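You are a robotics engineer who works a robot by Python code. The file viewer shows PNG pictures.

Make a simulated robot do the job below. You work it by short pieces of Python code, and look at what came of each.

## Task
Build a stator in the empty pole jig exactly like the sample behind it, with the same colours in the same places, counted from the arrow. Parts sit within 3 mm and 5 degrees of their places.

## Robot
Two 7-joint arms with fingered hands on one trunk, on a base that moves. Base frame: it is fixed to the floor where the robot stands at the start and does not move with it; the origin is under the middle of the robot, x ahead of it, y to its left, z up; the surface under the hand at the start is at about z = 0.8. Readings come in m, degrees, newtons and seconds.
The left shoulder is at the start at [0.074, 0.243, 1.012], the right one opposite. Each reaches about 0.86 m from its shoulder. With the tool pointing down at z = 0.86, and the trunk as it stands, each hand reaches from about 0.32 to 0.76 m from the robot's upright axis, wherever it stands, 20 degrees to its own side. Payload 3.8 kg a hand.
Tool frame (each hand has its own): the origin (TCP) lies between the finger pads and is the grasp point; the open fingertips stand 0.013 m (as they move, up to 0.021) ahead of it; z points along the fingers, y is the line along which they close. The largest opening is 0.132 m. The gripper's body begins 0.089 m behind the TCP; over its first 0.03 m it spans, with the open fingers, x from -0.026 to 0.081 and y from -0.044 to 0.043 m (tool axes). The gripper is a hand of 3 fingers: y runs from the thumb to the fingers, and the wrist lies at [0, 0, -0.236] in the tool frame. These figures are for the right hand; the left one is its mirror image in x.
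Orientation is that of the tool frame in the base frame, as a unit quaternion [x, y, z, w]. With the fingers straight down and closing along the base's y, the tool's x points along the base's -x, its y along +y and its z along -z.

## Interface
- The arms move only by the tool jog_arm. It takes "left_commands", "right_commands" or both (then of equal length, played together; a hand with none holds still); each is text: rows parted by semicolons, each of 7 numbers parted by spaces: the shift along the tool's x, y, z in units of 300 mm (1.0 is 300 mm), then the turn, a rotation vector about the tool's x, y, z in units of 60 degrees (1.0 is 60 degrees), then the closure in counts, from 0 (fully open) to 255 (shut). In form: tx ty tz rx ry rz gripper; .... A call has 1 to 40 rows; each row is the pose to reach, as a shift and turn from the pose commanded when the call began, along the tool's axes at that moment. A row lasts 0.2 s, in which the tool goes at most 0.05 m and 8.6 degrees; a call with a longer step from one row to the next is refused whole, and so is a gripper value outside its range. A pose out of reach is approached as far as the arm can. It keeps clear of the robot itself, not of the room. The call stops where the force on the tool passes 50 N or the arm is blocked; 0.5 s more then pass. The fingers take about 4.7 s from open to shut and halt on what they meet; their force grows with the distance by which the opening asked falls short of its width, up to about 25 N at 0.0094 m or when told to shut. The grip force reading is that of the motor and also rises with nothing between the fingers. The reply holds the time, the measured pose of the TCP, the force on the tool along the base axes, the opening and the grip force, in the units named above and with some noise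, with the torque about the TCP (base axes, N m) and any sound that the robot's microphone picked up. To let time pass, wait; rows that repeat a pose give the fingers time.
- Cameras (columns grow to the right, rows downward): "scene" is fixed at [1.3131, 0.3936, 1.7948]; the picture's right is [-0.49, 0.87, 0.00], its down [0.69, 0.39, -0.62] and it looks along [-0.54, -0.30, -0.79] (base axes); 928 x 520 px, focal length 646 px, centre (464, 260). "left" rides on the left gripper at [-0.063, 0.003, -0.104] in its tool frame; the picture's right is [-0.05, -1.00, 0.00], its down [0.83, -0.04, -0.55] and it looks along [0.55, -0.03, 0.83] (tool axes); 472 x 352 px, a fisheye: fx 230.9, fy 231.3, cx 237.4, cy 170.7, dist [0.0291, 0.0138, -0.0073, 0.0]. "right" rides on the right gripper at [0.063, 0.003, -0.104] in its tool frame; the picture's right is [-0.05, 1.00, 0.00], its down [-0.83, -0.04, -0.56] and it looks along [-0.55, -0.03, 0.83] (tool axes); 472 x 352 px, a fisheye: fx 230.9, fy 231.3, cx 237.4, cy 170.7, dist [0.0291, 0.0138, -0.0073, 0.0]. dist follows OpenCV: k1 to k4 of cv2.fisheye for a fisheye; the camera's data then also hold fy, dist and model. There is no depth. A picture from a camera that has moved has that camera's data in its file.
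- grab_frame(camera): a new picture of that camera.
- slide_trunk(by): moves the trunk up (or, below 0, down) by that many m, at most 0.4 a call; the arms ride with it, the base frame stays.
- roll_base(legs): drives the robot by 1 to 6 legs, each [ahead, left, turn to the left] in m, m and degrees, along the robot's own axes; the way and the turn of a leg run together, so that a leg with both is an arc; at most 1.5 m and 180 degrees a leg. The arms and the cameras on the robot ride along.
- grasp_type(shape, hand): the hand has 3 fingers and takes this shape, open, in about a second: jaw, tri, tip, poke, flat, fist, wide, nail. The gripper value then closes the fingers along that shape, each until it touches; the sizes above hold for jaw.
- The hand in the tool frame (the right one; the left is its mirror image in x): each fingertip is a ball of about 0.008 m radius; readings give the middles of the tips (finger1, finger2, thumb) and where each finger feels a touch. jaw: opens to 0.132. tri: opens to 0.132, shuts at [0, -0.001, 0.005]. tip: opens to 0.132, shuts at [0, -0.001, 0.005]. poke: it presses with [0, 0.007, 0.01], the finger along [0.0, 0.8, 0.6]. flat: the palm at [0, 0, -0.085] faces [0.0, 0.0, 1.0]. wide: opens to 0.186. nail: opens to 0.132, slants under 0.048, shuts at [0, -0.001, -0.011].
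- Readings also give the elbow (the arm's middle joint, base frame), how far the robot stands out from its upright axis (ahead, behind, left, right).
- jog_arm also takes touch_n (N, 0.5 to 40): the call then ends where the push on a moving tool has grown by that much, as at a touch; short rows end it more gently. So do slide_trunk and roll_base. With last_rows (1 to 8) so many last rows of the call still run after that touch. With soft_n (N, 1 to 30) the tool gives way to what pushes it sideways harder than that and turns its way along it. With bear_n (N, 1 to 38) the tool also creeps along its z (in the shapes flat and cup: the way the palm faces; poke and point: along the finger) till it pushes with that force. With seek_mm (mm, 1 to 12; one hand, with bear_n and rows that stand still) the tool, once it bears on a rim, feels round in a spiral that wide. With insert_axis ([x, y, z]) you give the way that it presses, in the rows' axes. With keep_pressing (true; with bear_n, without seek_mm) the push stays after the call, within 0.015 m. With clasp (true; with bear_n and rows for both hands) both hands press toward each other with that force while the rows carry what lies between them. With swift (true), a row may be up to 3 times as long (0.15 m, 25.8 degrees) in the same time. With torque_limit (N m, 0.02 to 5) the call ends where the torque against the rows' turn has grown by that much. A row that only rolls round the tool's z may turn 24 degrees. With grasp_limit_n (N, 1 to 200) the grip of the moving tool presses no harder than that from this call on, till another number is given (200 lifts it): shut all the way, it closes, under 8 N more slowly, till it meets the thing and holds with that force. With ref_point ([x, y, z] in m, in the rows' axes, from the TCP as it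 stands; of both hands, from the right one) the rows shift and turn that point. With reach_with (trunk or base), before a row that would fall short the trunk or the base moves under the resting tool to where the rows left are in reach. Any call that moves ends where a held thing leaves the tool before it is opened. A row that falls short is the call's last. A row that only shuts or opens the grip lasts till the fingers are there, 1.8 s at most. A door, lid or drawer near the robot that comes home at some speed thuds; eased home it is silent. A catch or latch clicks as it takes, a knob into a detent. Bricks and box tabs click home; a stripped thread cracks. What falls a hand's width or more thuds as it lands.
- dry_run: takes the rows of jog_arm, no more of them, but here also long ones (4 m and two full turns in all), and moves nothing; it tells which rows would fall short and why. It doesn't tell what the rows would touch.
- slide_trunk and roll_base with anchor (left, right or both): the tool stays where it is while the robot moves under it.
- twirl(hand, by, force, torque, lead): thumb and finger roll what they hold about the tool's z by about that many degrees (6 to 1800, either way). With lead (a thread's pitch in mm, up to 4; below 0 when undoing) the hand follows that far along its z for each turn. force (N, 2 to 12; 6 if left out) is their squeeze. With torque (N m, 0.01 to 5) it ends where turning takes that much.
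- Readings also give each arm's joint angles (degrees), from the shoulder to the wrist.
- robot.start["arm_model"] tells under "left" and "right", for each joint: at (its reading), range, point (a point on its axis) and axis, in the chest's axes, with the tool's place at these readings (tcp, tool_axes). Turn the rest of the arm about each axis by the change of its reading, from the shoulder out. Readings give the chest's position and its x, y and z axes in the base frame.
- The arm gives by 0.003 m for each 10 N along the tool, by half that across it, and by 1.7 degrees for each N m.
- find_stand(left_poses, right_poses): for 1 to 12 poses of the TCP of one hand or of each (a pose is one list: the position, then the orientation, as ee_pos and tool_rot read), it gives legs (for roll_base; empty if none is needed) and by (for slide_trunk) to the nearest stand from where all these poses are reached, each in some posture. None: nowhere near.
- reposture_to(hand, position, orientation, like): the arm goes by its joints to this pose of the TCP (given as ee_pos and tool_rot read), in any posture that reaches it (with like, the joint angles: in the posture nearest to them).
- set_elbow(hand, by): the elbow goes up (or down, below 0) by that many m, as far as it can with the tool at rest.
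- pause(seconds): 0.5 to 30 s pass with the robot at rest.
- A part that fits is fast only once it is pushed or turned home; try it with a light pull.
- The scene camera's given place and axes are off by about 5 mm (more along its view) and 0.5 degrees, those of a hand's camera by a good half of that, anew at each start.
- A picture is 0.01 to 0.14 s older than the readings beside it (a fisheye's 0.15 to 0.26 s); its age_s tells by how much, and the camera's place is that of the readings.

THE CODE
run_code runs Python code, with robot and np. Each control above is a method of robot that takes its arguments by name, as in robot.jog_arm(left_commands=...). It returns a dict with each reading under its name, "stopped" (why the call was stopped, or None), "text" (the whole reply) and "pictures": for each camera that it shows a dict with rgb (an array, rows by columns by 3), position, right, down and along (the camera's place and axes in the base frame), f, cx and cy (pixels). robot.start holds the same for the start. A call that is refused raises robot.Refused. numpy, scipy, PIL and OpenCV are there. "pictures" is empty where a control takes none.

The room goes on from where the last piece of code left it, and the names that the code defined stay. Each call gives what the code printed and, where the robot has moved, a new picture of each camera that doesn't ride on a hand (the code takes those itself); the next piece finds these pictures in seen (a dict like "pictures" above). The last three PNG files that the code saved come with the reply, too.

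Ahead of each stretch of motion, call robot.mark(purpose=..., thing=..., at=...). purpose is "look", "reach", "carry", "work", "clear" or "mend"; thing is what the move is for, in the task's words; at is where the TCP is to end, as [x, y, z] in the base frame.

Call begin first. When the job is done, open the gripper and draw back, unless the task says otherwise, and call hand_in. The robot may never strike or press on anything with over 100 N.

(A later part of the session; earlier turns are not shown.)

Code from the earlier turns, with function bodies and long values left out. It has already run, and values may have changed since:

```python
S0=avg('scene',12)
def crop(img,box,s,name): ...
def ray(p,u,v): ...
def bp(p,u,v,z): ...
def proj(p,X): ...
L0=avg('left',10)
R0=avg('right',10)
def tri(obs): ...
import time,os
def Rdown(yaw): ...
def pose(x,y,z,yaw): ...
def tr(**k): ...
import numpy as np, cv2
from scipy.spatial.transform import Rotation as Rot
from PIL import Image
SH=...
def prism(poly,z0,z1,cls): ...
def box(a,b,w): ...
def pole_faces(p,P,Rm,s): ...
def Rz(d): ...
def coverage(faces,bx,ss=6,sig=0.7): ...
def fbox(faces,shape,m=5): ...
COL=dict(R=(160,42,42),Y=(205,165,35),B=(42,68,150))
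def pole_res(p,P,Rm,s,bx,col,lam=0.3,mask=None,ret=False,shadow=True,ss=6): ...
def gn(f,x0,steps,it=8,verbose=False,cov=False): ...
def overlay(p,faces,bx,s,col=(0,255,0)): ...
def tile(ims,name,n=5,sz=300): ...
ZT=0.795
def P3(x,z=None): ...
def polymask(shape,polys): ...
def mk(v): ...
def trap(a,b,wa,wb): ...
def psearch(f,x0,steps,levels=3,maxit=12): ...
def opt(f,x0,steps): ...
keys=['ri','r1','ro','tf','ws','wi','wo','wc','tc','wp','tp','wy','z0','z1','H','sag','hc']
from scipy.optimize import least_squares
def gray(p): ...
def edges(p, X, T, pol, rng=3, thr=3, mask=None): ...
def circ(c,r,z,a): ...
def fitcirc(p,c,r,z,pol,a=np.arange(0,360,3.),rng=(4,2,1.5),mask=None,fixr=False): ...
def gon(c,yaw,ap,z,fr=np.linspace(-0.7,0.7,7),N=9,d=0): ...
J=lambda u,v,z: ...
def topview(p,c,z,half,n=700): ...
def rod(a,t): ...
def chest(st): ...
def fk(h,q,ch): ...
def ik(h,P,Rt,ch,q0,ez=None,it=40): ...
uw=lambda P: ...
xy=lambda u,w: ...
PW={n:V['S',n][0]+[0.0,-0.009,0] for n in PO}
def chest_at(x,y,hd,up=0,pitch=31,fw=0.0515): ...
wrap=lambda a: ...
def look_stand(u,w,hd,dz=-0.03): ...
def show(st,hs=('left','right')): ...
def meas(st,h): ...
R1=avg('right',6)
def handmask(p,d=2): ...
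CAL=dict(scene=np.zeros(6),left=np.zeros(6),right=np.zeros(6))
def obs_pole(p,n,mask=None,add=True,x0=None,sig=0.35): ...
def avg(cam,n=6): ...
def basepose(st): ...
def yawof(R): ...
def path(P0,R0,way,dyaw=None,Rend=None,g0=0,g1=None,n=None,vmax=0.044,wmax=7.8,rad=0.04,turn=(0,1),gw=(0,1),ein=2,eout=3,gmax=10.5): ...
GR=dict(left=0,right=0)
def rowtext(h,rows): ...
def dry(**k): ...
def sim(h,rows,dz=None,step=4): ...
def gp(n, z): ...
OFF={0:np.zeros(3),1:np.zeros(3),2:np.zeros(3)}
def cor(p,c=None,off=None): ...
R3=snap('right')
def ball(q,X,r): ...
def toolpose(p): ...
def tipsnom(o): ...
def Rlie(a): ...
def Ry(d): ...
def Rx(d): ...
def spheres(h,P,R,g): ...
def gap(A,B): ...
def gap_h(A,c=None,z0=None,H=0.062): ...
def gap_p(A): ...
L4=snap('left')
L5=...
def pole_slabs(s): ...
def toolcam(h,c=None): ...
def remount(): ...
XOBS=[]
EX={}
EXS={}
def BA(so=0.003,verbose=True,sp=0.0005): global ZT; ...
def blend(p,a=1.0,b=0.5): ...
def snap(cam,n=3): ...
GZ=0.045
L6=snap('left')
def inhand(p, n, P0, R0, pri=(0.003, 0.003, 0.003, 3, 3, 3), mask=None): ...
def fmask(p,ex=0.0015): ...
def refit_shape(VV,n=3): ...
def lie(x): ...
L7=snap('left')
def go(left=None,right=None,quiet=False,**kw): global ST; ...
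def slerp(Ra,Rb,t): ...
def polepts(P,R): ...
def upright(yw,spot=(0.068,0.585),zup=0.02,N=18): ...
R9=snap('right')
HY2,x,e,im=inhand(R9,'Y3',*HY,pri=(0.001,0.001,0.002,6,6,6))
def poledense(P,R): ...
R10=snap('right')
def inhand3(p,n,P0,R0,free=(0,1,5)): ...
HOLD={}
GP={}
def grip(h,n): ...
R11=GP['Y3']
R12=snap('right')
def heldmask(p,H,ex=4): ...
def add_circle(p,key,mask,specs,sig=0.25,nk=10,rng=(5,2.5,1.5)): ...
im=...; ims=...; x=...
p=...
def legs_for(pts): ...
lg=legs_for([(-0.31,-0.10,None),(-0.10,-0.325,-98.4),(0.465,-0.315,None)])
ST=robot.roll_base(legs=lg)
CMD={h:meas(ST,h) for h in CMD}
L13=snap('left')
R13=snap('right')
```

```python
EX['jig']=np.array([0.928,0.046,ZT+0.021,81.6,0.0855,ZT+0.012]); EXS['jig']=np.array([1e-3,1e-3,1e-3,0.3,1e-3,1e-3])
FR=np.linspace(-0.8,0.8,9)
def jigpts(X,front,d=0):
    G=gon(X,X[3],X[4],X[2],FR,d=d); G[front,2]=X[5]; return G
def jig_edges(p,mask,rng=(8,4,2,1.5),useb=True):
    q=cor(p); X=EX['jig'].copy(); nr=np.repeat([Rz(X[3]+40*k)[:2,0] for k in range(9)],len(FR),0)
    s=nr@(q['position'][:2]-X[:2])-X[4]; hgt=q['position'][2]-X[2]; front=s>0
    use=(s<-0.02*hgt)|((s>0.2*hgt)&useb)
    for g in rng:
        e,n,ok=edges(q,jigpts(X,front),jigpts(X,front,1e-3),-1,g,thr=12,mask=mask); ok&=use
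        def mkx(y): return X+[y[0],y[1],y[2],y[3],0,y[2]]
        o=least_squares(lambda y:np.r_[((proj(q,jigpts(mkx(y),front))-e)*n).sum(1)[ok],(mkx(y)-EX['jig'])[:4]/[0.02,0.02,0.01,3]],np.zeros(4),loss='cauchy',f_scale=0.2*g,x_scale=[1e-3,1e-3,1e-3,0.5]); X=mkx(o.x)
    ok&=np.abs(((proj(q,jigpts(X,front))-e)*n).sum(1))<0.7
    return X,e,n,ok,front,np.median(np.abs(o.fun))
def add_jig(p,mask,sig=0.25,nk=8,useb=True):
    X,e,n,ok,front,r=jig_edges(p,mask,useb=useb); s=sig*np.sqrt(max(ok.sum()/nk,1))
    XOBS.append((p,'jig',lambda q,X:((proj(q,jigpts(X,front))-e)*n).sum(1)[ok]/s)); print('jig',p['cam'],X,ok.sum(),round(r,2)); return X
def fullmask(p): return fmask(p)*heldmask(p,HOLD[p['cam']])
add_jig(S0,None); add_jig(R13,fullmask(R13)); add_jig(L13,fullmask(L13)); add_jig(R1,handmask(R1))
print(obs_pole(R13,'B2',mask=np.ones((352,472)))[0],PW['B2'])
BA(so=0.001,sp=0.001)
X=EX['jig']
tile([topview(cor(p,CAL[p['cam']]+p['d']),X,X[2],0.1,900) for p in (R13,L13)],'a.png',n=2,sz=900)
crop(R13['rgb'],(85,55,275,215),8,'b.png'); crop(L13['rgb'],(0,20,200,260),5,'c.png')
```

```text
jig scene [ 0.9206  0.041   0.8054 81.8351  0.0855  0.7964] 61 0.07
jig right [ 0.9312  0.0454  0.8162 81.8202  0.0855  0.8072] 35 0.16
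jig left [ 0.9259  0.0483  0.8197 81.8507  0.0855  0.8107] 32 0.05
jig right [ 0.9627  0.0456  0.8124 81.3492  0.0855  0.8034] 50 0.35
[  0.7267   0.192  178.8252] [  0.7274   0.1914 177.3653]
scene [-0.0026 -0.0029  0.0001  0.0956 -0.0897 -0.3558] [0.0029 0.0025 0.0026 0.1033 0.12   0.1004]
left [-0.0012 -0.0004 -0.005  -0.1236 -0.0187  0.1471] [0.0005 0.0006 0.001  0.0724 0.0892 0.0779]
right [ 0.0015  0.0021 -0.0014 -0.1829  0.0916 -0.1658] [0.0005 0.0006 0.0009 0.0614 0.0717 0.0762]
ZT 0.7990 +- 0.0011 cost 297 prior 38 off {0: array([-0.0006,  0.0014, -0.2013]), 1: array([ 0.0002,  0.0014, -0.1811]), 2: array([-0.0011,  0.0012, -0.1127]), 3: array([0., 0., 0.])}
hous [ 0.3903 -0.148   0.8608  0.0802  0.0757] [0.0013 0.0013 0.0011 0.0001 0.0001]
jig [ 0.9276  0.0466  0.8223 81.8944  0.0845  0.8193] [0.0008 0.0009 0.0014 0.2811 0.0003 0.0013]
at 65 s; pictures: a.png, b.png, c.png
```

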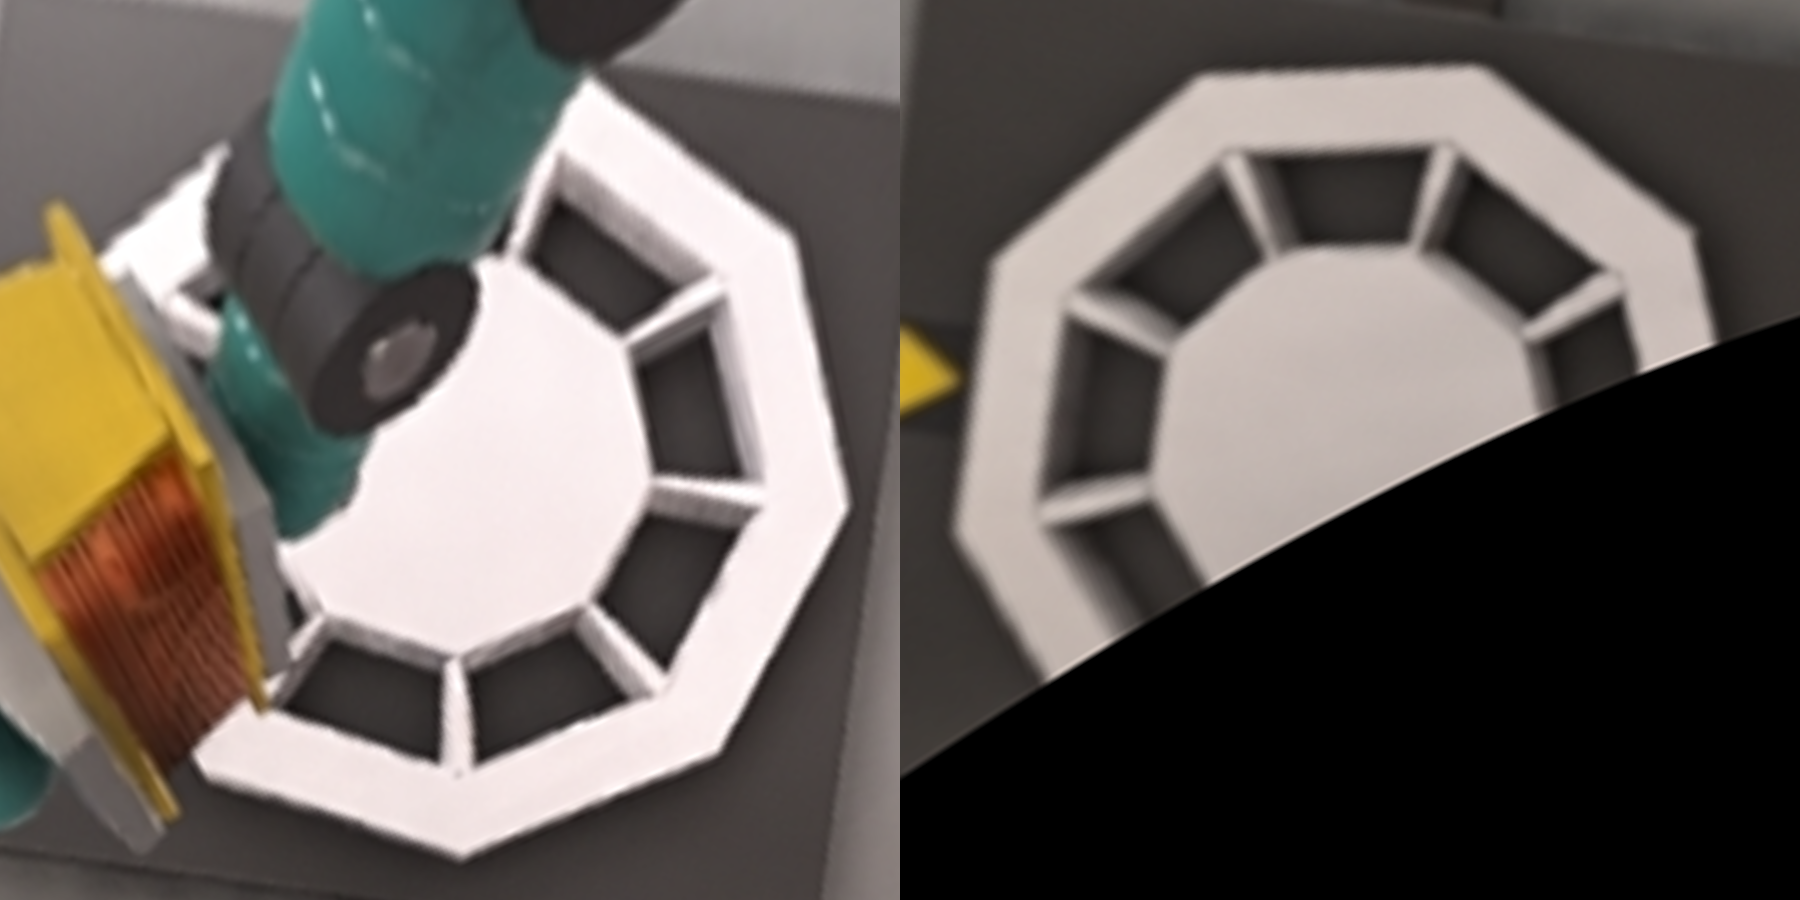

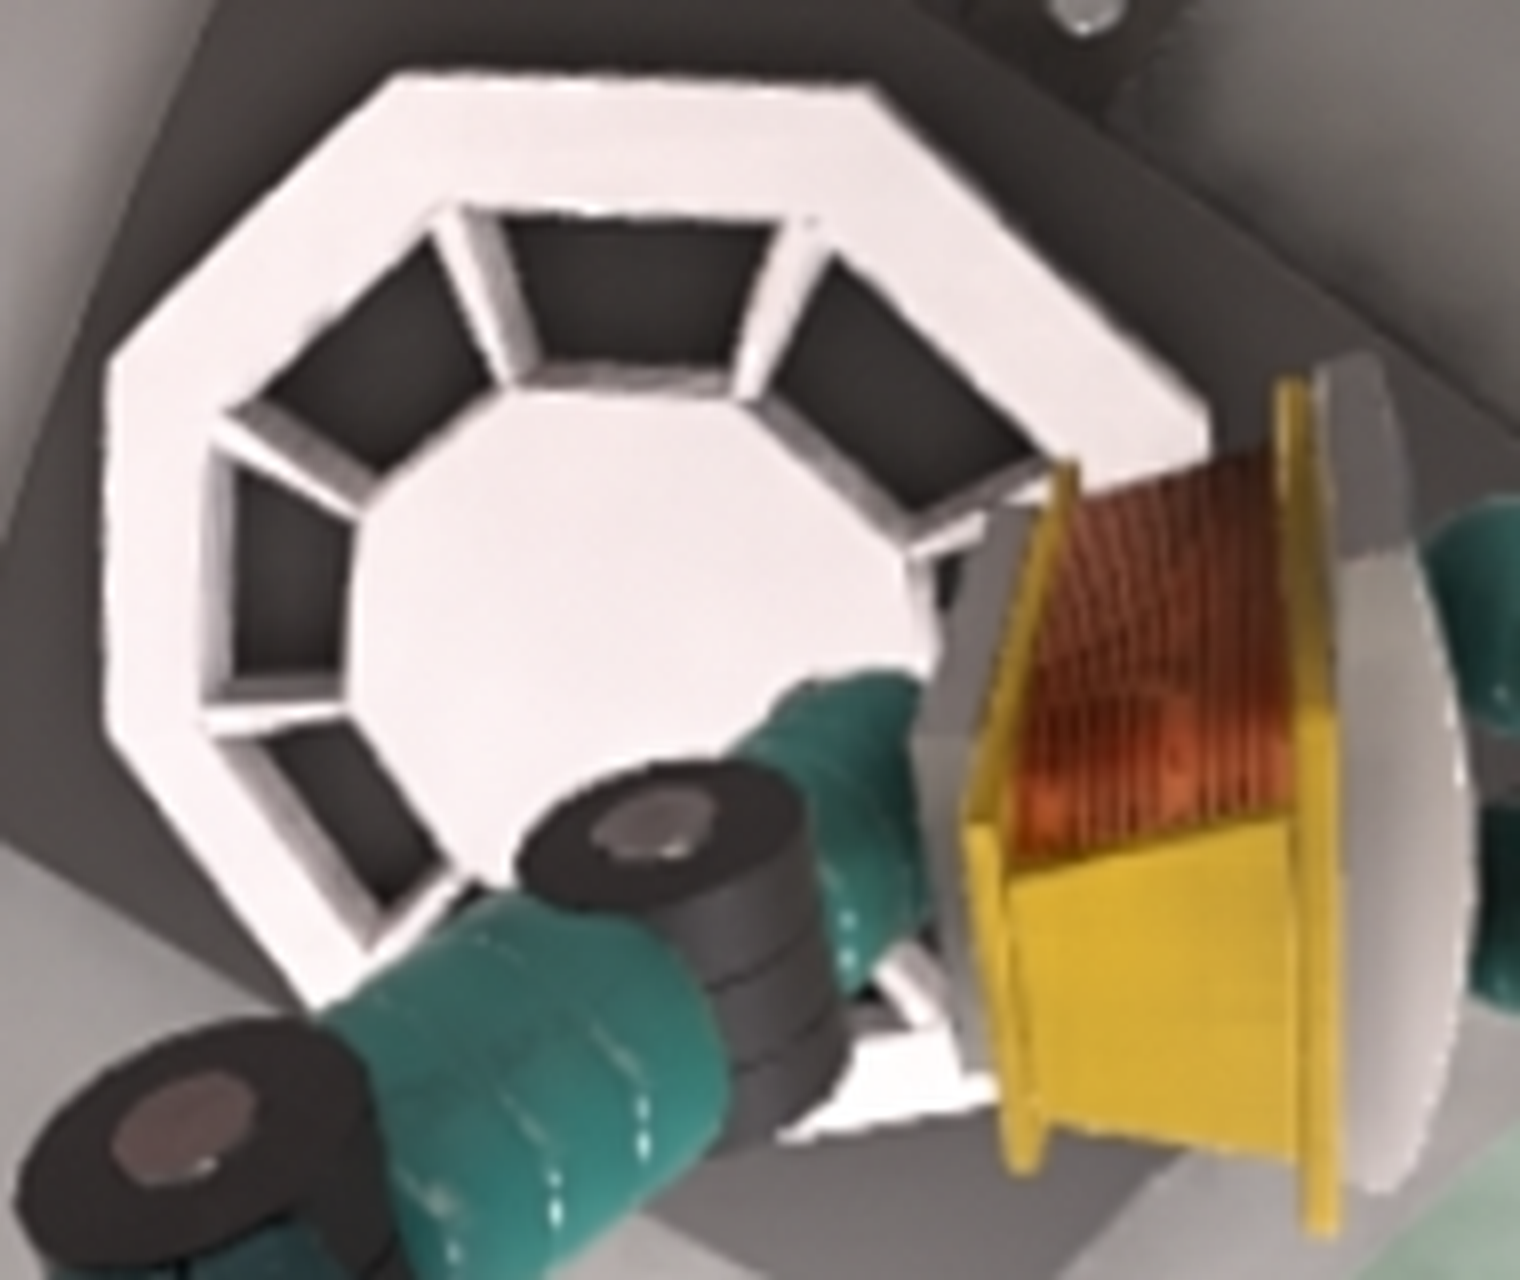

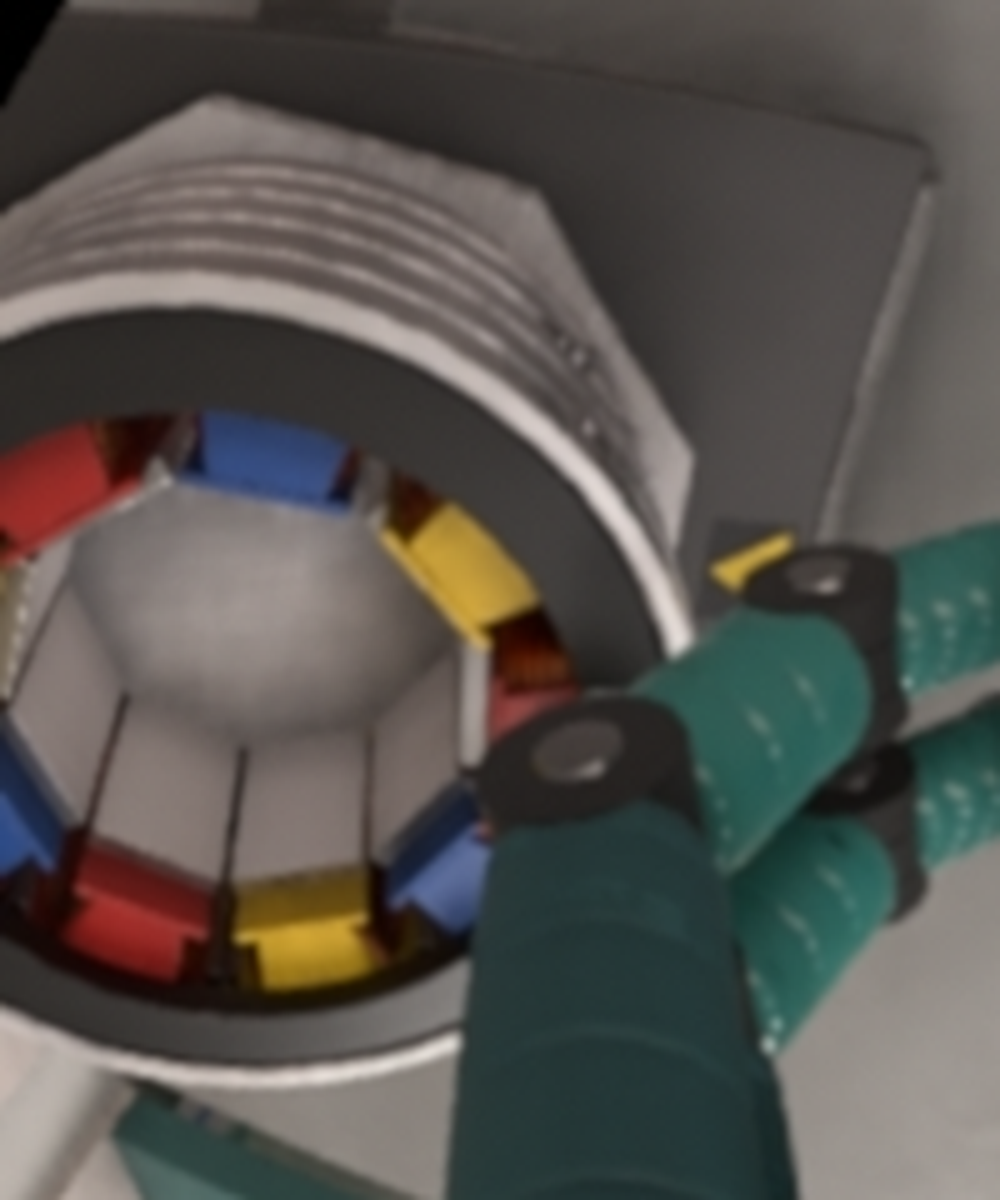

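```python
XOBS[:]=[o for o in XOBS if o[1]!='jig']
# x: cx,cy,ztop,yaw,ap_outer,depth, top in/out, bottom in/out, top side w0,slope, bottom side w0
EX['jig']=np.array([0.9276,0.0466,0.8215,81.85,0.0845,0.009,0.0435,0.067,0.044,0.0665,0.0178,0.29,0.0172]); EXS['jig']=np.array([1e-3,1e-3,1e-3,0.3]+[1e-3]*7+[0.05,1e-3])
def jigmodel(X,cam,Xref):
    """edge points (white on the inner side of the walking direction's left), seen from cam"""
    P=[];T=[];K=[]
    for k in range(9):
        R=Rz(X[3]+40*k); c=Rz(Xref[3]+40*k).T@(cam-Xref[:3]); hz=c[2]; L=[]
        if c[0]-Xref[4]<-0.02*hz: L+=[((X[4],f*0.0305,0),(0,1,0),0) for f in np.linspace(-0.8,0.8,9)]
        s=(c[0]-0.0435)/hz
        if abs(s)>0.15: L+=[((X[6] if s<0 else X[8],f*0.014,0 if s<0 else -X[5]),(0,1,0),1+(s>0)) for f in np.linspace(-0.45,0.45,5)]
        s=(0.067-c[0])/hz
        if abs(s)>0.15: L+=[((X[7] if s<0 else X[9],f*0.02,0 if s<0 else -X[5]),(0,-1,0),3+(s>0)) for f in np.linspace(-0.5,0.5,5)]
        for sg in (1,-1):
            s=-((sg*c[1]-0.0178)-0.29*(c[0]-0.055))/hz
            if abs(s)>0.15: L+=[((0.055+r,sg*((X[10] if s<0 else X[12])+X[11]*r),0 if s<0 else -X[5]),(sg,X[11],0),5+(s>0)) for r in np.linspace(-0.005,0.005,4)]
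        for a,t,kind in L: P.append(X[:3]+R@a); T.append(P[-1]+R@np.array(t)*1e-3); K.append((k,kind))
    return np.array(P),np.array(T),np.array(K)
PLACED={}
def jmask(p):
    q=cor(p); m=np.ones(p['rgb'].shape[:2],np.uint8) if p['cam']=='scene' else fmask(p)
    if HOLD.get(p['cam']) is not None: m=m*heldmask(p,HOLD[p['cam']],3)
    o=np.zeros_like(m)
    for k in PLACED:
        uv=np.vstack([f[0] for f in pole_faces(q,*pocket(k),SH)]); cv2.fillConvexPoly(o,cv2.convexHull(np.round(uv).astype(np.int32)),1)
    return m*(1-cv2.dilate(o,np.ones((11,11),np.uint8)))
def jig_edges(p,mask,rng=(5,3,2,1.5),zs=0.003):
    q=cor(p); X0=EX['jig'].copy(); X=X0.copy(); cam=q['position']
    for g in rng:
        Pm,Tm,K=jigmodel(X,cam,X0); e,n,ok=edges(q,Pm,Tm,-1,g,thr=10,mask=mask)
        if p['cam']=='scene': ok&=K[:,1]==0
        Xs=X.copy()
        def res(y): return ((proj(q,(Pm-Xs[:3])@Rz(y[3]).T+Xs[:3]+y[:3])-e)*n).sum(1)
        o=least_squares(lambda y:np.r_[res(y)[ok],((Xs[:4]+y)-X0[:4])/[0.02,0.02,zs,1]],np.zeros(4),loss='cauchy',f_scale=0.25*g,x_scale=[1e-3,1e-3,1e-3,0.5]); X[:4]+=o.x
    r=res(o.x); ok&=np.abs(r)<1.2
    return X,e,n,ok,(cam,X0),np.median(np.abs(r[ok]))
def add_jig(p,mask=None,sig=0.25,nk=14):
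    X,e,n,ok,ref,r=jig_edges(p,jmask(p) if mask is None else mask); s=sig*np.sqrt(max(ok.sum()/nk,1))
    XOBS.append((p,'jig',lambda q,X:((proj(q,jigmodel(X,*ref)[0])-e)*n).sum(1)[ok]/s)); print('jig',p['cam'],X[:4],ok.sum(),round(r,2))
    im=cv2.resize(p['rgb'],None,fx=4,fy=4,interpolation=cv2.INTER_CUBIC)
    for u in e[ok]: cv2.circle(im,tuple(np.round(u*4-0.5).astype(int).tolist()),2,(0,255,0),-1)
    return im
add_jig(S0); i1=add_jig(R13); i2=add_jig(L13)
BA(so=0.001,sp=0.001)
tile([i1[200:850,350:1100],i2[0:500,1100:1800]],'a.png',n=2,sz=800)
for h,p,n in (('right',R13,'Y3'),('left',L13,'B3')):
    print(h,HOLD[h][0],[inhand3(p,n,*HOLD[h],free=f)[1:3] for f in ((0,1,5),(0,1,2,5),(0,1,2,3,4,5))])
```

```text
jig scene [ 0.9265  0.0461  0.8214 81.7629] 36 0.08
jig right [ 0.9276  0.0468  0.8213 81.9858] 98 0.14
jig left [ 0.927   0.0475  0.8214 81.9383] 94 0.12
scene [-0.0002 -0.0027 -0.0007  0.1055 -0.1965 -0.3453] [0.003  0.0027 0.0026 0.113  0.1239 0.103 ]
left [-0.0011 -0.0005 -0.0053 -0.1321 -0.034   0.1509] [0.0005 0.0006 0.001  0.0724 0.0884 0.0777]
right [ 0.0014  0.002  -0.0015 -0.2112  0.1052 -0.1371] [0.0005 0.0006 0.0009 0.0647 0.0727 0.0761]
ZT 0.7992 +- 0.0011 cost 261 prior 34 off {0: array([-0.0001,  0.0003, -0.0594]), 1: array([ 0.0006,  0.0004, -0.0629]), 2: array([-0.0006,  0.    ,  0.0253]), 3: array([0., 0., 0.])}
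hous [ 0.3914 -0.1488  0.861   0.0803  0.0757] [0.0014 0.0013 0.0011 0.0001 0.0001]
jig [ 0.927   0.0469  0.8221 81.9282  0.0842  0.0074  0.0432  0.0666  0.0443  0.0657  0.0177  0.2928  0.0166] [0.0008 0.0008 0.0016 0.2013 0.0004 0.0009 0.0003 0.0003 0.0004 0.0006 0.0003 0.0308 0.0004]
right [-0.0049 -0.0008  0.0442] [(array([-0.0017,  0.0005,  0.1758]), np.float64(275.94645723096136)), (array([-0.0016,  0.0008,  0.0003, -0.0708]), np.float64(275.78423021772426)), (array([-0.0015,  0.0007,  0.0008, -0.7509, -0.5447, -0.3881]), np.float64(274.14833903685786))]
left [ 0.0005 -0.0021  0.0445] [(array([-0.001 , -0.001 , -0.2293]), np.float64(57.87409022758043)), (array([-0.0014,  0.0011, -0.0034,  0.1918]), np.float64(53.76900483644028)), (array([-0.0011, -0.0001, -0.0013,  1.3179, -0.4864, -0.3884]), np.float64(51.13298932792306))]
at 65 s; pictures: a.png
```

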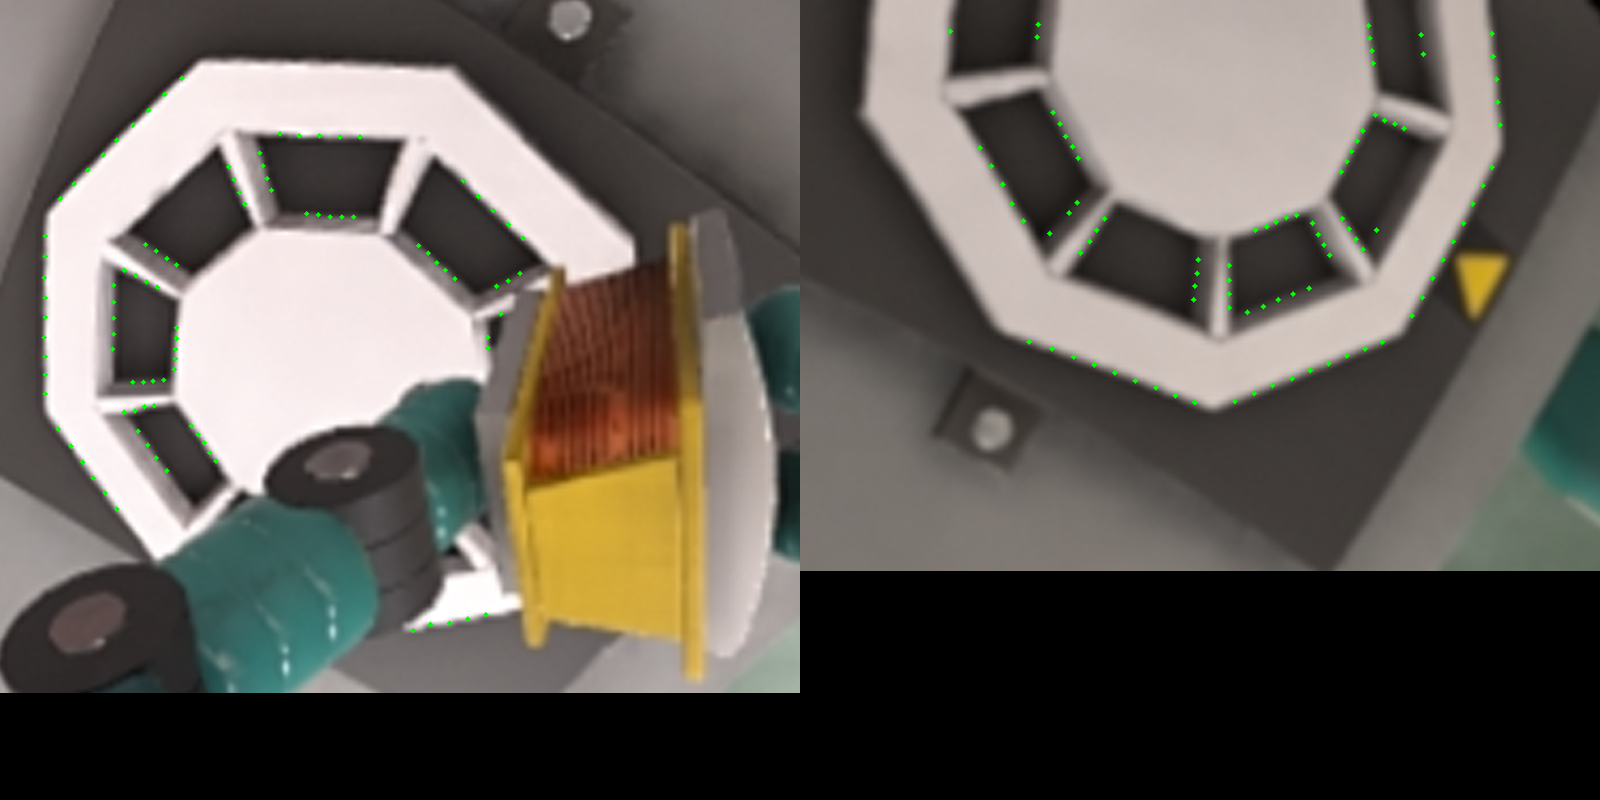

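```python
from scipy.ndimage import distance_transform_edt
def pole_slabs(s):
    ts=np.linspace(-1,1,7)
    yoke=[(s['r1'],-s['wy']+0.0017)]+[(s['ro']-s['sag']*t*t,s['wy']*t) for t in ts]+[(s['r1'],s['wy']-0.0017)]
    a=s['r2']+s['tf']; b=s['r1']-s['tf']
    return [((s['ri'],s['r2']),prism(trap(s['ri'],s['r2'],s['ws']-0.0007,s['ws']+0.0007),s['z0'],s['z1'],'Ga')),
            ((s['r2'],a),prism(trap(s['r2'],a,s['wi']-0.0003,s['wi']+0.0003),0,s['H'],'Ca')),
            ((a,b),prism(trap(a,b,s['wc']-s['tc'],s['wc']+s['tc']),s['zc'],s['H']-s['hc'],'Wa')+prism(trap(a,b,s['wp']-s['tp'],s['wp']+s['tp']),s['H']-0.0015,s['H'],'Cb')),
            ((b,s['r1']),prism(trap(b,s['r1'],s['wo']-0.0003,s['wo']+0.0003),0,s['H'],'Cc')),
            ((s['r1'],s['ro']),prism(yoke,s['z0'],s['z1'],'Gb'))]
SH.update(zc=0.006,wo=0.0197,wi=0.0137,tf=0.002,r1=0.0105,r2=-0.0105); keys=keys+['zc'] if 'zc' not in keys else keys
def prep(q,P,R,margin=3):
    faces=pole_faces(q,P,R,SH); bx=fbox(faces,q['rgb'].shape,margin+4); C,_=coverage(faces,bx,2,0.3); x0,y0,x1,y1=bx
    I=q['rgb'][y0:y1,x0:x1].astype(float); ins=distance_transform_edt(C[...,0]>0.5)<=margin
    ii=distance_transform_edt(ins,return_indices=True)[1]; return bx,I[ins],I[ii[0],ii[1]][ins],ins
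def res2(q,P,R,s,pp,col,lam=1,ss=6):
    bx,y,B,ins=pp; C,names=coverage(pole_faces(q,P,R,s),bx,ss,q['sig']); C=C[ins]; y=y-C[:,:1]*B; A=C[:,1:]
    pr=np.array([(110,105,105) if n[0]=='G' else (85,40,22) if n[0]=='W' else np.array(COL[col])*(1 if n[2]=='t' else 0.7) for n in names[1:]],float)
    c=np.linalg.solve(A.T@A+lam*np.eye(A.shape[1]),A.T@y+lam*pr); r=(A@c-y).ravel(); return r/np.sqrt(1+np.abs(r)/15)
def tcam(p): q=toolcam(p['cam']); q.update(rgb=p['rgb'],sig=p['sig']); return q
def fit2(q,n,P0,R0,free=(0,1,5),margins=(5,3)):
    c=np.array([0.002,0,0.04]); free=list(free); st=np.array([3e-4]*3+[0.7]*3)[free]; y=np.zeros(len(free))
    def po(y):
        x=np.zeros(6); x[free]=y; R=R0@cv2.Rodrigues(np.radians(x[3:]))[0]; return P0+R0@(c+x[:3])-R@c,R
    for mg in margins:
        pp=prep(q,*po(y),mg); y,e=(gn if mg>3 else opt)(lambda y:res2(q,*po(y),SH,pp,n[0],lam=30 if mg>3 else 1),y,st*(1.5 if mg>3 else 1))
    return po(y),y,e,overlay(q,pole_faces(q,*po(y),SH),pp[0],8)
HL=HOLD['left']; HR=HOLD['right']
W2=[[tcam(p),n,H] for p,n,H in ((R11,'Y',HR),(R12,'Y',HR),(R13,'Y',HR),(L6,'B',HL),(L7,'B',HL),(L13,'B',HL))]+[[cor(p,CAL[p['cam']]+p['d']),n,(P3(PW[n]),Rz(PW[n][2]))] for p,n in ((R3,'B3'),(R10,'Y3'),(L5,'B3'))]+[[tcam(R9),'Y',HY2]]
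t0=time.time()
for rnd in range(3):
    for w in W2: w[2]=fit2(w[0],w[1],*w[2],margins=(5,3) if rnd==0 else (3,))[0]
    pps=[prep(w[0],*w[2]) for w in W2]
    v,e=gn(lambda v:np.concatenate([res2(w[0],*w[2],mk(v),pp,w[1][0]) for w,pp in zip(W2,pps)]),[SH[k] for k in keys],[2.5e-4]*len(keys),it=4); SH.update(mk(v))
    print(round(e,1),{k:round(float(SH[k])*1000,1) for k in keys},round(time.time()-t0))
ims=[]
for w in W2:
    a=fit2(w[0],w[1],*w[2],margins=(3,)); b=fit2(w[0],w[1],*a[0],free=range(6),margins=(3,)); w[2]=a[0]
    print((a[0][0]*1000).round(1),round(a[2],1),'6dof',(b[1][:3]*1000).round(1),b[1][3:].round(1),round(b[2],1)); ims.append(a[3])
tile([ims[0],ims[2],ims[5]],'a.png',n=3,sz=640)
```

```text
63.0 {'ri': -15.7, 'r1': 10.8, 'ro': 20.0, 'tf': 2.2, 'ws': 13.8, 'wi': 13.2, 'wo': 19.5, 'wc': 14.7, 'tc': 2.5, 'wp': 11.1, 'tp': 2.1, 'wy': 25.3, 'z0': 10.9, 'z1': 50.0, 'H': 60.0, 'sag': 5.0, 'hc': 7.1, 'zc': 7.5} 9
62.6 {'ri': -15.7, 'r1': 10.8, 'ro': 20.0, 'tf': 2.2, 'ws': 13.8, 'wi': 13.2, 'wo': 19.5, 'wc': 14.7, 'tc': 2.5, 'wp': 11.1, 'tp': 2.1, 'wy': 25.3, 'z0': 10.9, 'z1': 50.0, 'H': 60.0, 'sag': 5.0, 'hc': 7.1, 'zc': 7.5} 13
62.5 {'ri': -15.7, 'r1': 10.8, 'ro': 20.0, 'tf': 2.2, 'ws': 13.8, 'wi': 13.2, 'wo': 19.5, 'wc': 14.7, 'tc': 2.5, 'wp': 11.1, 'tp': 2.1, 'wy': 25.3, 'z0': 10.9, 'z1': 50.0, 'H': 60.0, 'sag': 5.0, 'hc': 7.1, 'zc': 7.5} 16
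[-5.  -0.7 44.2] 78.9 6dof [-0.1  0.9  1.3] [-0.   0.3  0.1] 73.8
[-4.5 -1.3 44.2] 89.7 6dof [-0.2  0.6  0.9] [0.2 0.6 0. ] 85.6
[-4.1 -2.2 44.2] 94.2 6dof [0.  0.1 0.2] [ 0.3 -0.4  0.2] 92.4
[ 0.6 -2.  44.5] 45.2 6dof [0.  0.  0.2] [0.8 0.  0. ] 44.8
[ 0.3 -2.4 44.5] 54.6 6dof [-0.1  1.1 -2.3] [0.4 0.9 0. ] 48.7
[-0.1 -3.  44.5] 68.1 6dof [ 0.   1.3 -2.5] [-0.2 -0.4  0.2] 59.3
[ 393.8 -299.9  799.2] 43.4 6dof [0.  0.  0.1] [0. 0. 0.] 43.3
[ 295.2 -274.2  799.2] 56.9 6dof [ 0.1 -0.1 -0.1] [-0.4 -0.2  0. ] 56.6
[ 393.9 -299.5  799.2] 24.9 6dof [0. 0. 0.] [0. 0. 0.] 24.9
[-32.2  -0.3  16.7] 48.5 6dof [1.  0.1 0.6] [ 0.9 -0.5 -1.1] 46.5
at 65 s; pictures: a.png
```

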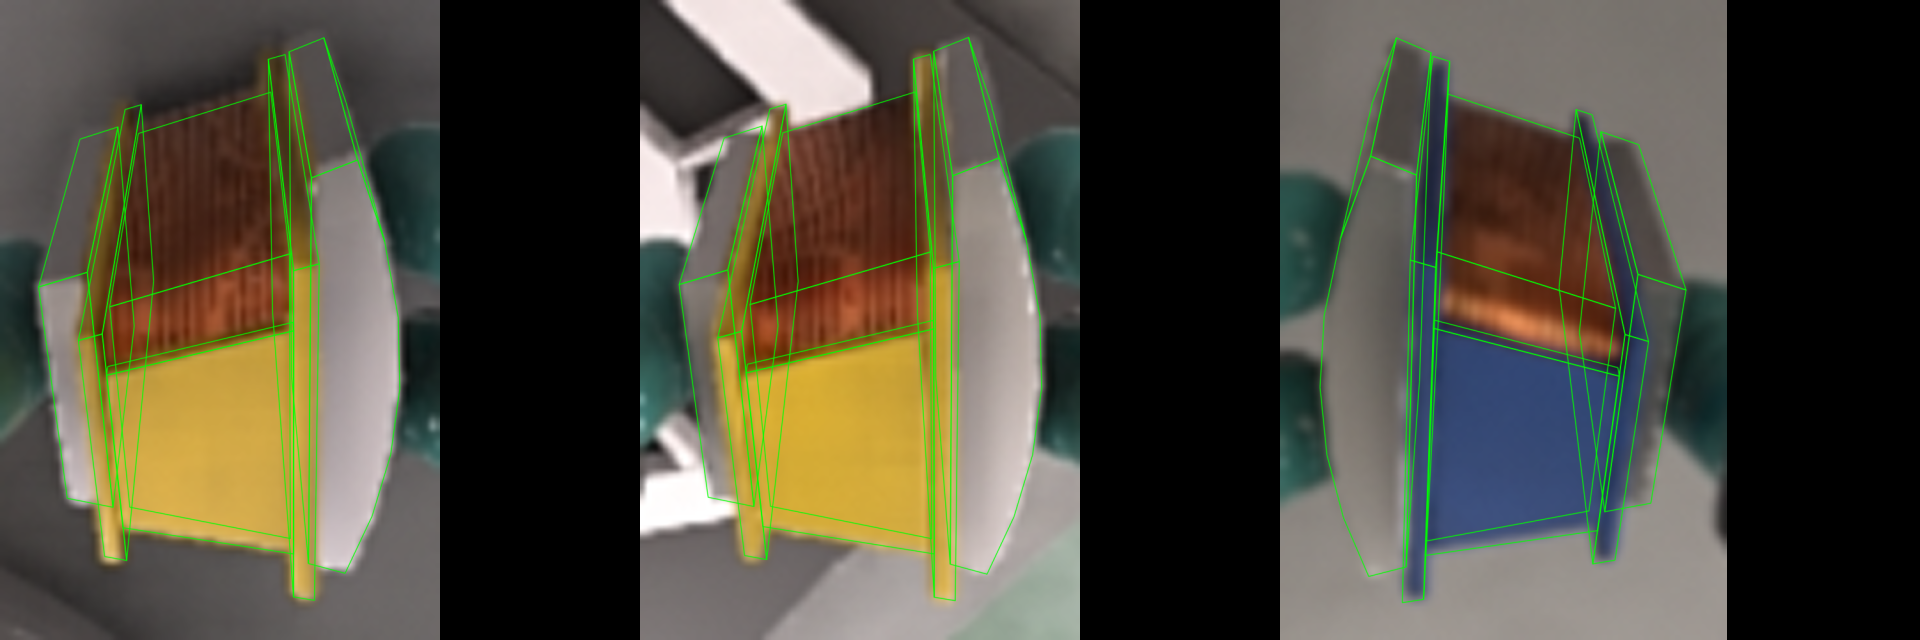

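```python
HOLD['right']=W2[2][2]
HOLD['left']=fit2(tcam(L13),'B',W2[5][2][0]+[0.0008,0,0.0015],W2[5][2][1])[0]; print(HOLD['left'][0])
RP=0.055
def pocket(k,X=None,dr=0):
    X=EX['jig'] if X is None else X; R=Rz(X[3]+40*k); return X[:3]+R@[RP+dr,0,-0.008],R
def tool_for(h,P,R): Rt=R@HOLD[h][1].T; return P-Rt@HOLD[h][0],Rt
def measure_at_jig(h,n,k,free=(0,1,5)):
    p=snap(h); H,y,e,im=fit2(tcam(p),n,*HOLD[h],free=free); b=fit2(tcam(p),n,*H,free=range(6),margins=(3,))
    print('in hand',(H[0]*1000).round(1),'change',y,'6dof',(b[1][:3]*1000).round(1),b[1][3:].round(1)); HOLD[h]=H
    X,e,nn,ok,ref,r=jig_edges(p,jmask(p),rng=(6,3,2,1.5)); Pt,Rt=toolpose(p)
    Pp,Rp=Pt+Rt@H[0],Rt@H[1]; Pk,Rk=pocket(k,X)
    print('jig shift mm',((X[:3]-EX['jig'][:3])*1000).round(1),'yaw',round(X[3]-EX['jig'][3],2),ok.sum(),round(r,2))
    print('pole - pocket (r,t,z) mm',(Rk.T@(Pp-Pk)*1000).round(2),'rot',np.degrees(Rot.from_matrix(Rk.T@Rp).as_rotvec()).round(2))
    q=cor(p); big=overlay(q,pole_faces(q,Pp,Rp,SH),(90,20,370,260),4)
    for u in e[ok]: cv2.circle(big,tuple(np.round((u-[90,20])*4-0.5).astype(int).tolist()),2,(255,0,255),-1)
    Image.fromarray(big).save('a.png')
    return dict(p=p,dP=Pk-Pp,dR=Rk@Rp.T,Pp=Pp,Pt=Pt,Rk=Rk,X=X)
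Pk,Rk=pocket(1); Pt,Rt=tool_for('right',Pk+[0,0,0.016],Rk)
robot.mark(purpose='carry',thing='yellow pole',at=tool_for('right',Pk,Rk)[0].tolist())
rr=path(*CMD['right'],[Pt+[0,0,0.03],Pt],Rend=Rt,g0=215,vmax=0.025,ein=1)+[(Pt,Rt,215)]*2
go(right=rr); M=measure_at_jig('right','Y3',1)
```

```text
[ 0.0008 -0.0031  0.046 ]
right 8 rows; err mm [0.4 0.1 0.5] deg [ 0.21  0.14 -0.21]
t 66.4 stopped None base [0.8129, 0.5418, -98.8] chest [0.8069, 0.4933, 1.0263]
  right [0.8938, 0.0932, 0.8748] yaw 122.88 tilt [-0.21  0.3 ] F [-0.2, -0.2, -2.7] T [-0.01, -0.02, -0.01] open 0.0287 grip 20.5 
     q [132.2, 18.8, -74.7, 79.7, -79.9, 92.7, 48.4] elbow uw [0.31  0.092] 1.0927
  extra {'left_mean force': [-0.14, 0.16, -3.46], 'left_touch': [[-0.0114, 0.016, 0.0045], [0.011, 0.0165, 0.005], [0.0006, -0.0178, 0.0039]], 'right_mean force': [-0.2, 0.31, -3.59], 'right_touch': [[0.0106, 0.0169, 0.0059], [-0.0113, 0.0174, 0.0054], [0.0002, -0.0164, 0.0042]], "right joints allow a turn about the tool's z of": [150.0, -220.0], 'stops so far': 1}
in hand [-4.1 -2.4 44.2] change [-0.0003 -0.     -0.607 ] 6dof [0.2 0.6 0.7] [ 0.5 -0.9  0.7]
jig shift mm [1.8 0.1 0.3] yaw -0.01 119 0.12
pole - pocket (r,t,z) mm [ 0.82  0.49 16.64] rot [ 0.02 -0.24 -0.84]
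at 66 s; pictures: scene, a.png
```

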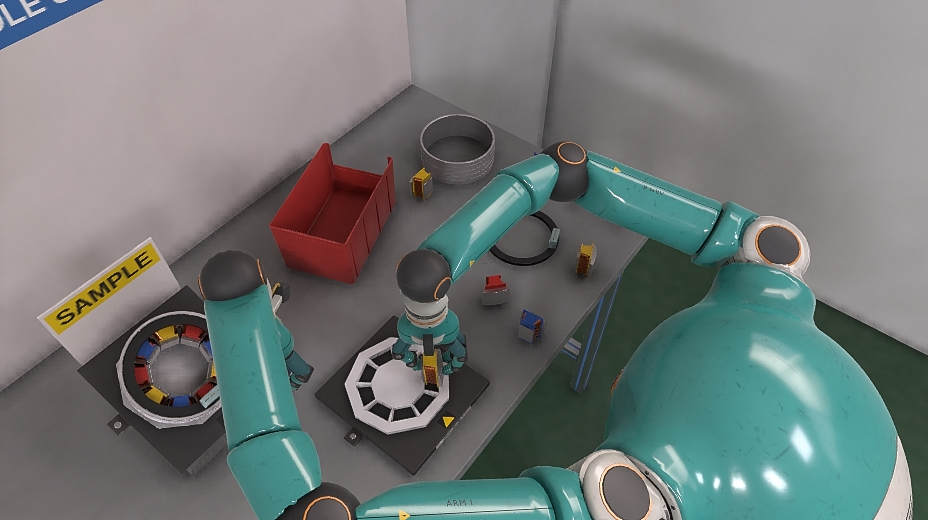

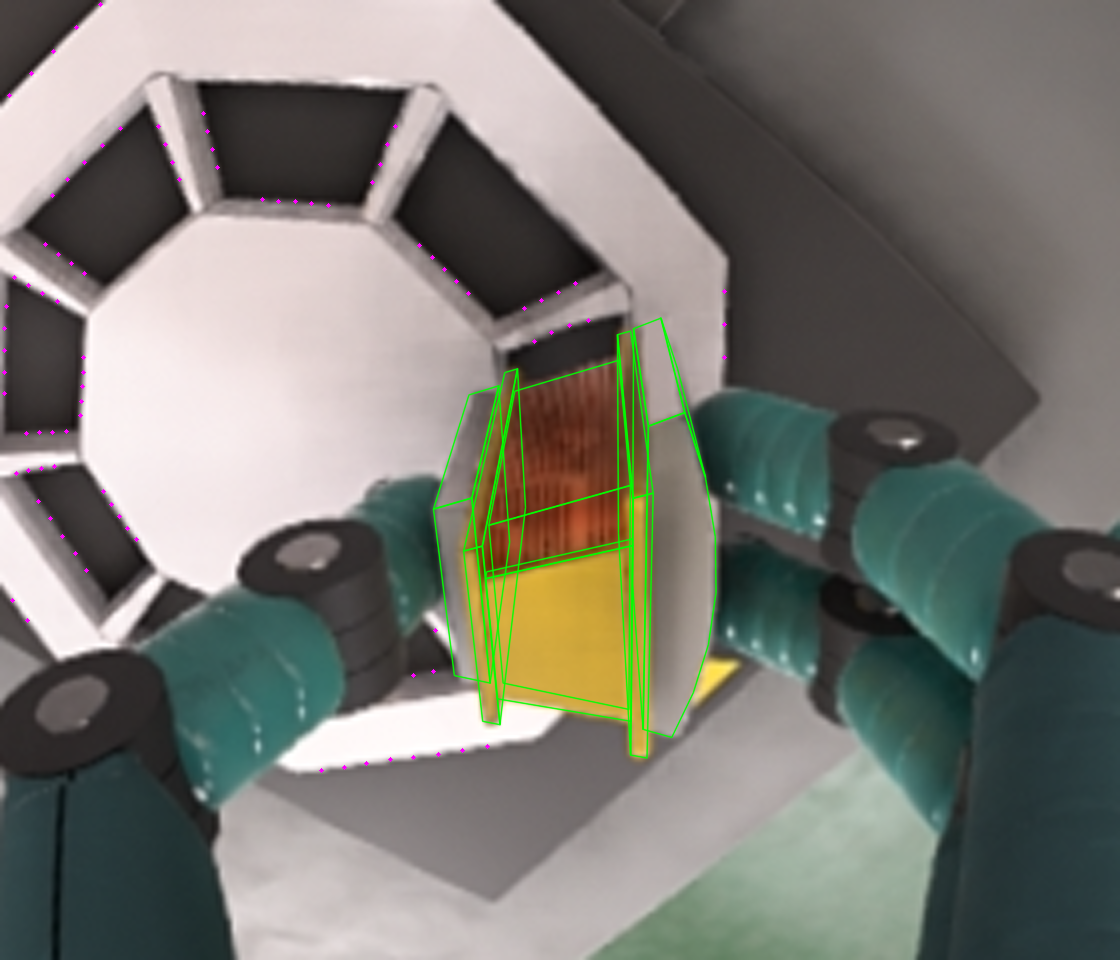

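```python
def insert(h,M,touch=6,extra=0.003,fast=0.004,lat=(0,0),step=0.0016):
    P0,R0_=CMD[h]; dyaw=np.degrees(Rot.from_matrix(M['dR']).as_rotvec()[2]); dR=Rz(dyaw*0.7)
    d=M['dP']-(dR-np.eye(3))@(M['Pp']-M['Pt'])+M['Rk']@[lat[0],lat[1],0]; D=-d[2]
    zs=[fast/2,fast]+list(np.arange(fast+step,D+extra+1e-4,step))
    r=[(P0+np.r_[d[:2]*min(1,0.7*(i+1)),-z],dR@R0_,215) for i,z in enumerate(zs)]
    z0=(ST[h+'_ee_pos'][2]+P0[2])/2
    go(**{h:r},touch_n=touch); print('went down mm %.1f of %.1f'%((z0-ST[h+'_ee_pos'][2])*1000,D*1000))
add_jig(M['p'])
insert('right',M); M2=measure_at_jig('right','Y3',1)
```

```text
jig right [ 0.9288  0.047   0.8224 81.9211] 119 0.12
right 11 rows; err mm [ 0.2 -0.   0.4] deg [-0.27 -0.15  0.11]
t 69.0 stopped None base [0.8129, 0.5418, -98.8] chest [0.807, 0.4932, 1.0263]
  right [0.8946, 0.0926, 0.8565] yaw 123.72 tilt [ 0.03 -0.11] F [1.6, -0.6, -2.7] T [-0.07, -0.06, -0.04] open 0.0291 grip 19.6 
     q [130.6, 18.6, -75.7, 80.7, -81.5, 91.0, 48.1] elbow uw [0.309 0.095] 1.0849
  extra {'left_touch': [[-0.0111, 0.0171, 0.0052], [0.0112, 0.0157, 0.0061], [0.0004, -0.018, 0.0041]], 'right_touch': [[0.011, 0.0176, 0.0045], [-0.0111, 0.017, 0.0045], [-0.0004, -0.0171, 0.004]], "right joints allow a turn about the tool's z of": [150.0, -220.0], 'stops so far': 1}
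went down mm 18.1 of 16.6
in hand [-4.1 -2.4 44.2] change [0.     0.     0.3803] 6dof [0.2 0.5 0.8] [-0.6 -1.2  0.6]
jig shift mm [ 2.   0.4 -0.6] yaw 0.05 123 0.18
pole - pocket (r,t,z) mm [-0.44  0.37 -0.76] rot [0.01 0.22 0.34]
at 69 s; pictures: scene, a.png
```

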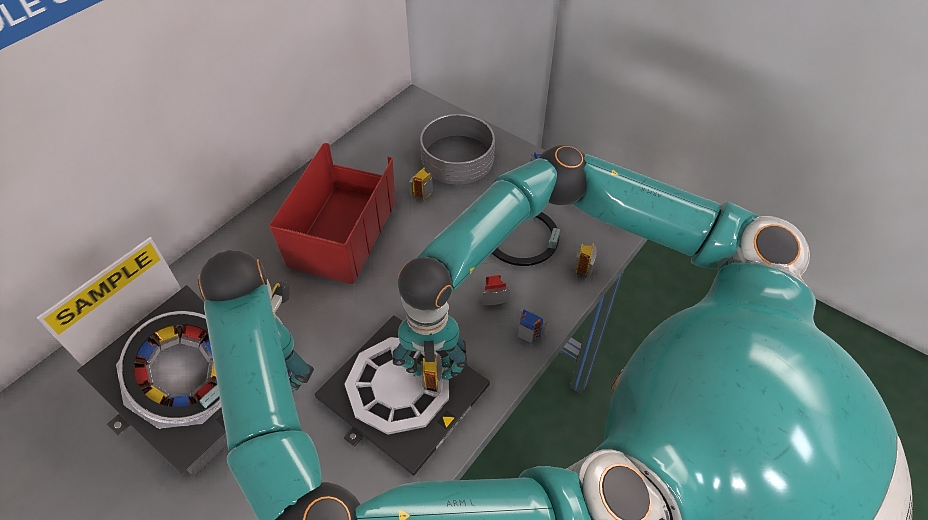

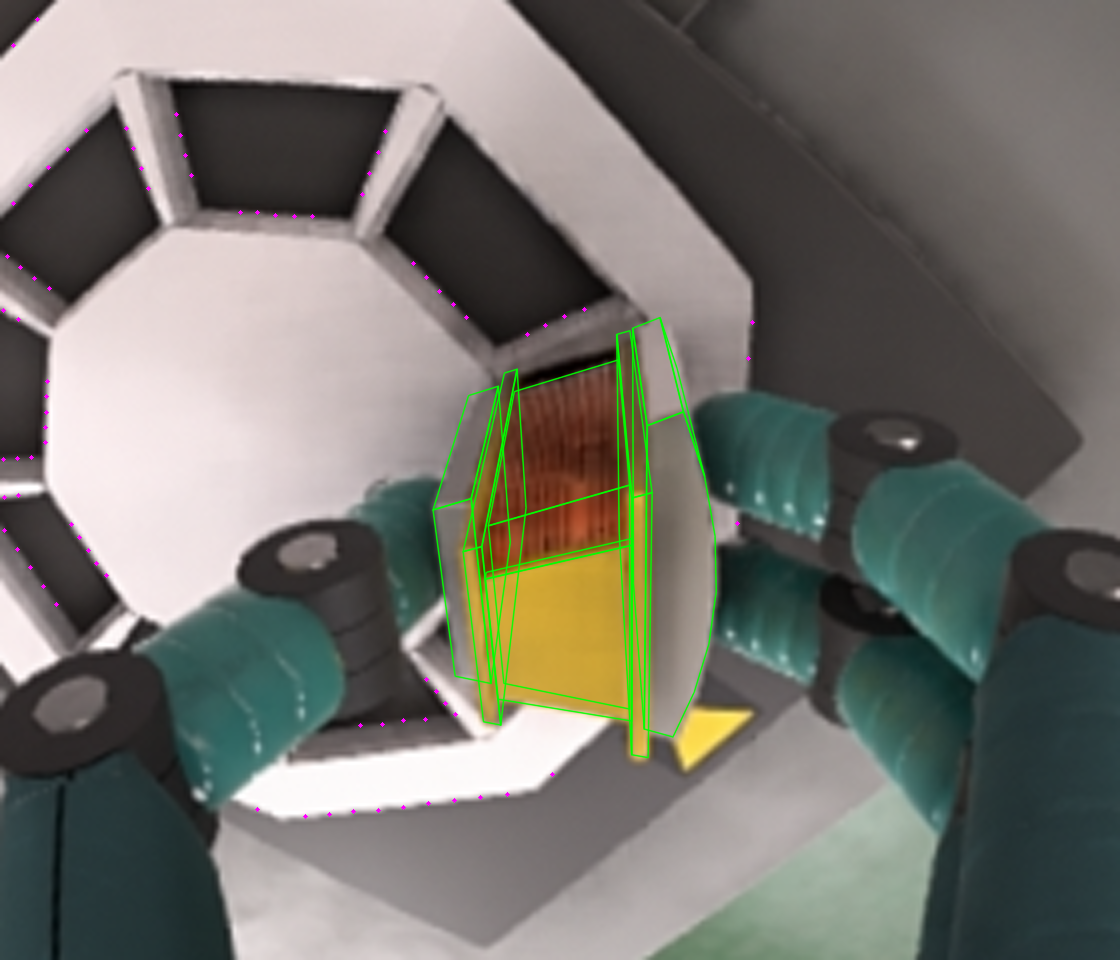

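```python
P0,R0_=CMD['right']
go(right=[(P0-[0,0,z],R0_,215) for z in np.arange(0.0008,0.0057,0.0008)],touch_n=4)
M3=measure_at_jig('right','Y3',1)
```

```text
right 7 rows; err mm [1.1 0.3 5.3] deg [-0.18 -0.1   0.07]
t 70.5 stopped stopped in row 5 (right hand): the force on the tool changed by as much as was asked; the commanded pose now lies on the row's line, as far along as the tool got base [0.8129, 0.5418, -98.8] chest [0.807, 0.4934, 1.0263]
  right [0.8956, 0.0929, 0.8559] yaw 123.72 tilt [ 0.03 -0.11] F [0.4, -1.1, -0.6] T [-0.03, 0.0, -0.02] open 0.0295 grip 19.4 
     q [130.6, 18.5, -75.8, 80.6, -81.6, 90.9, 48.1] elbow uw [0.312 0.093] 1.0822
  extra {'left_touch': [[-0.0109, 0.0162, 0.0055], [0.0112, 0.0159, 0.0048], [0.0005, -0.0178, 0.0036]], 'right_touch': [[0.0108, 0.0166, 0.0048], [-0.0101, 0.0167, 0.0047], [0.0005, -0.0172, 0.0036]], "right joints allow a turn about the tool's z of": [150.0, -220.0], 'stops so far': 1, 'stopped in row 5 (right hand)': "the force on the tool changed by as much as was asked; the commanded pose now lies on the row's line, as far along as the tool got"}
in hand [-4.5 -2.1 44.2] change [ 0.0004 -0.0003  0.3201] 6dof [0.1 0.6 0.6] [ 0.4 -0.6  0. ]
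jig shift mm [ 2.5 -0.2 -0.3] yaw -0.02 125 0.15
pole - pocket (r,t,z) mm [ 0.06 -0.48 -2.08] rot [0.01 0.19 0.71]
at 71 s; pictures: scene, a.png
```

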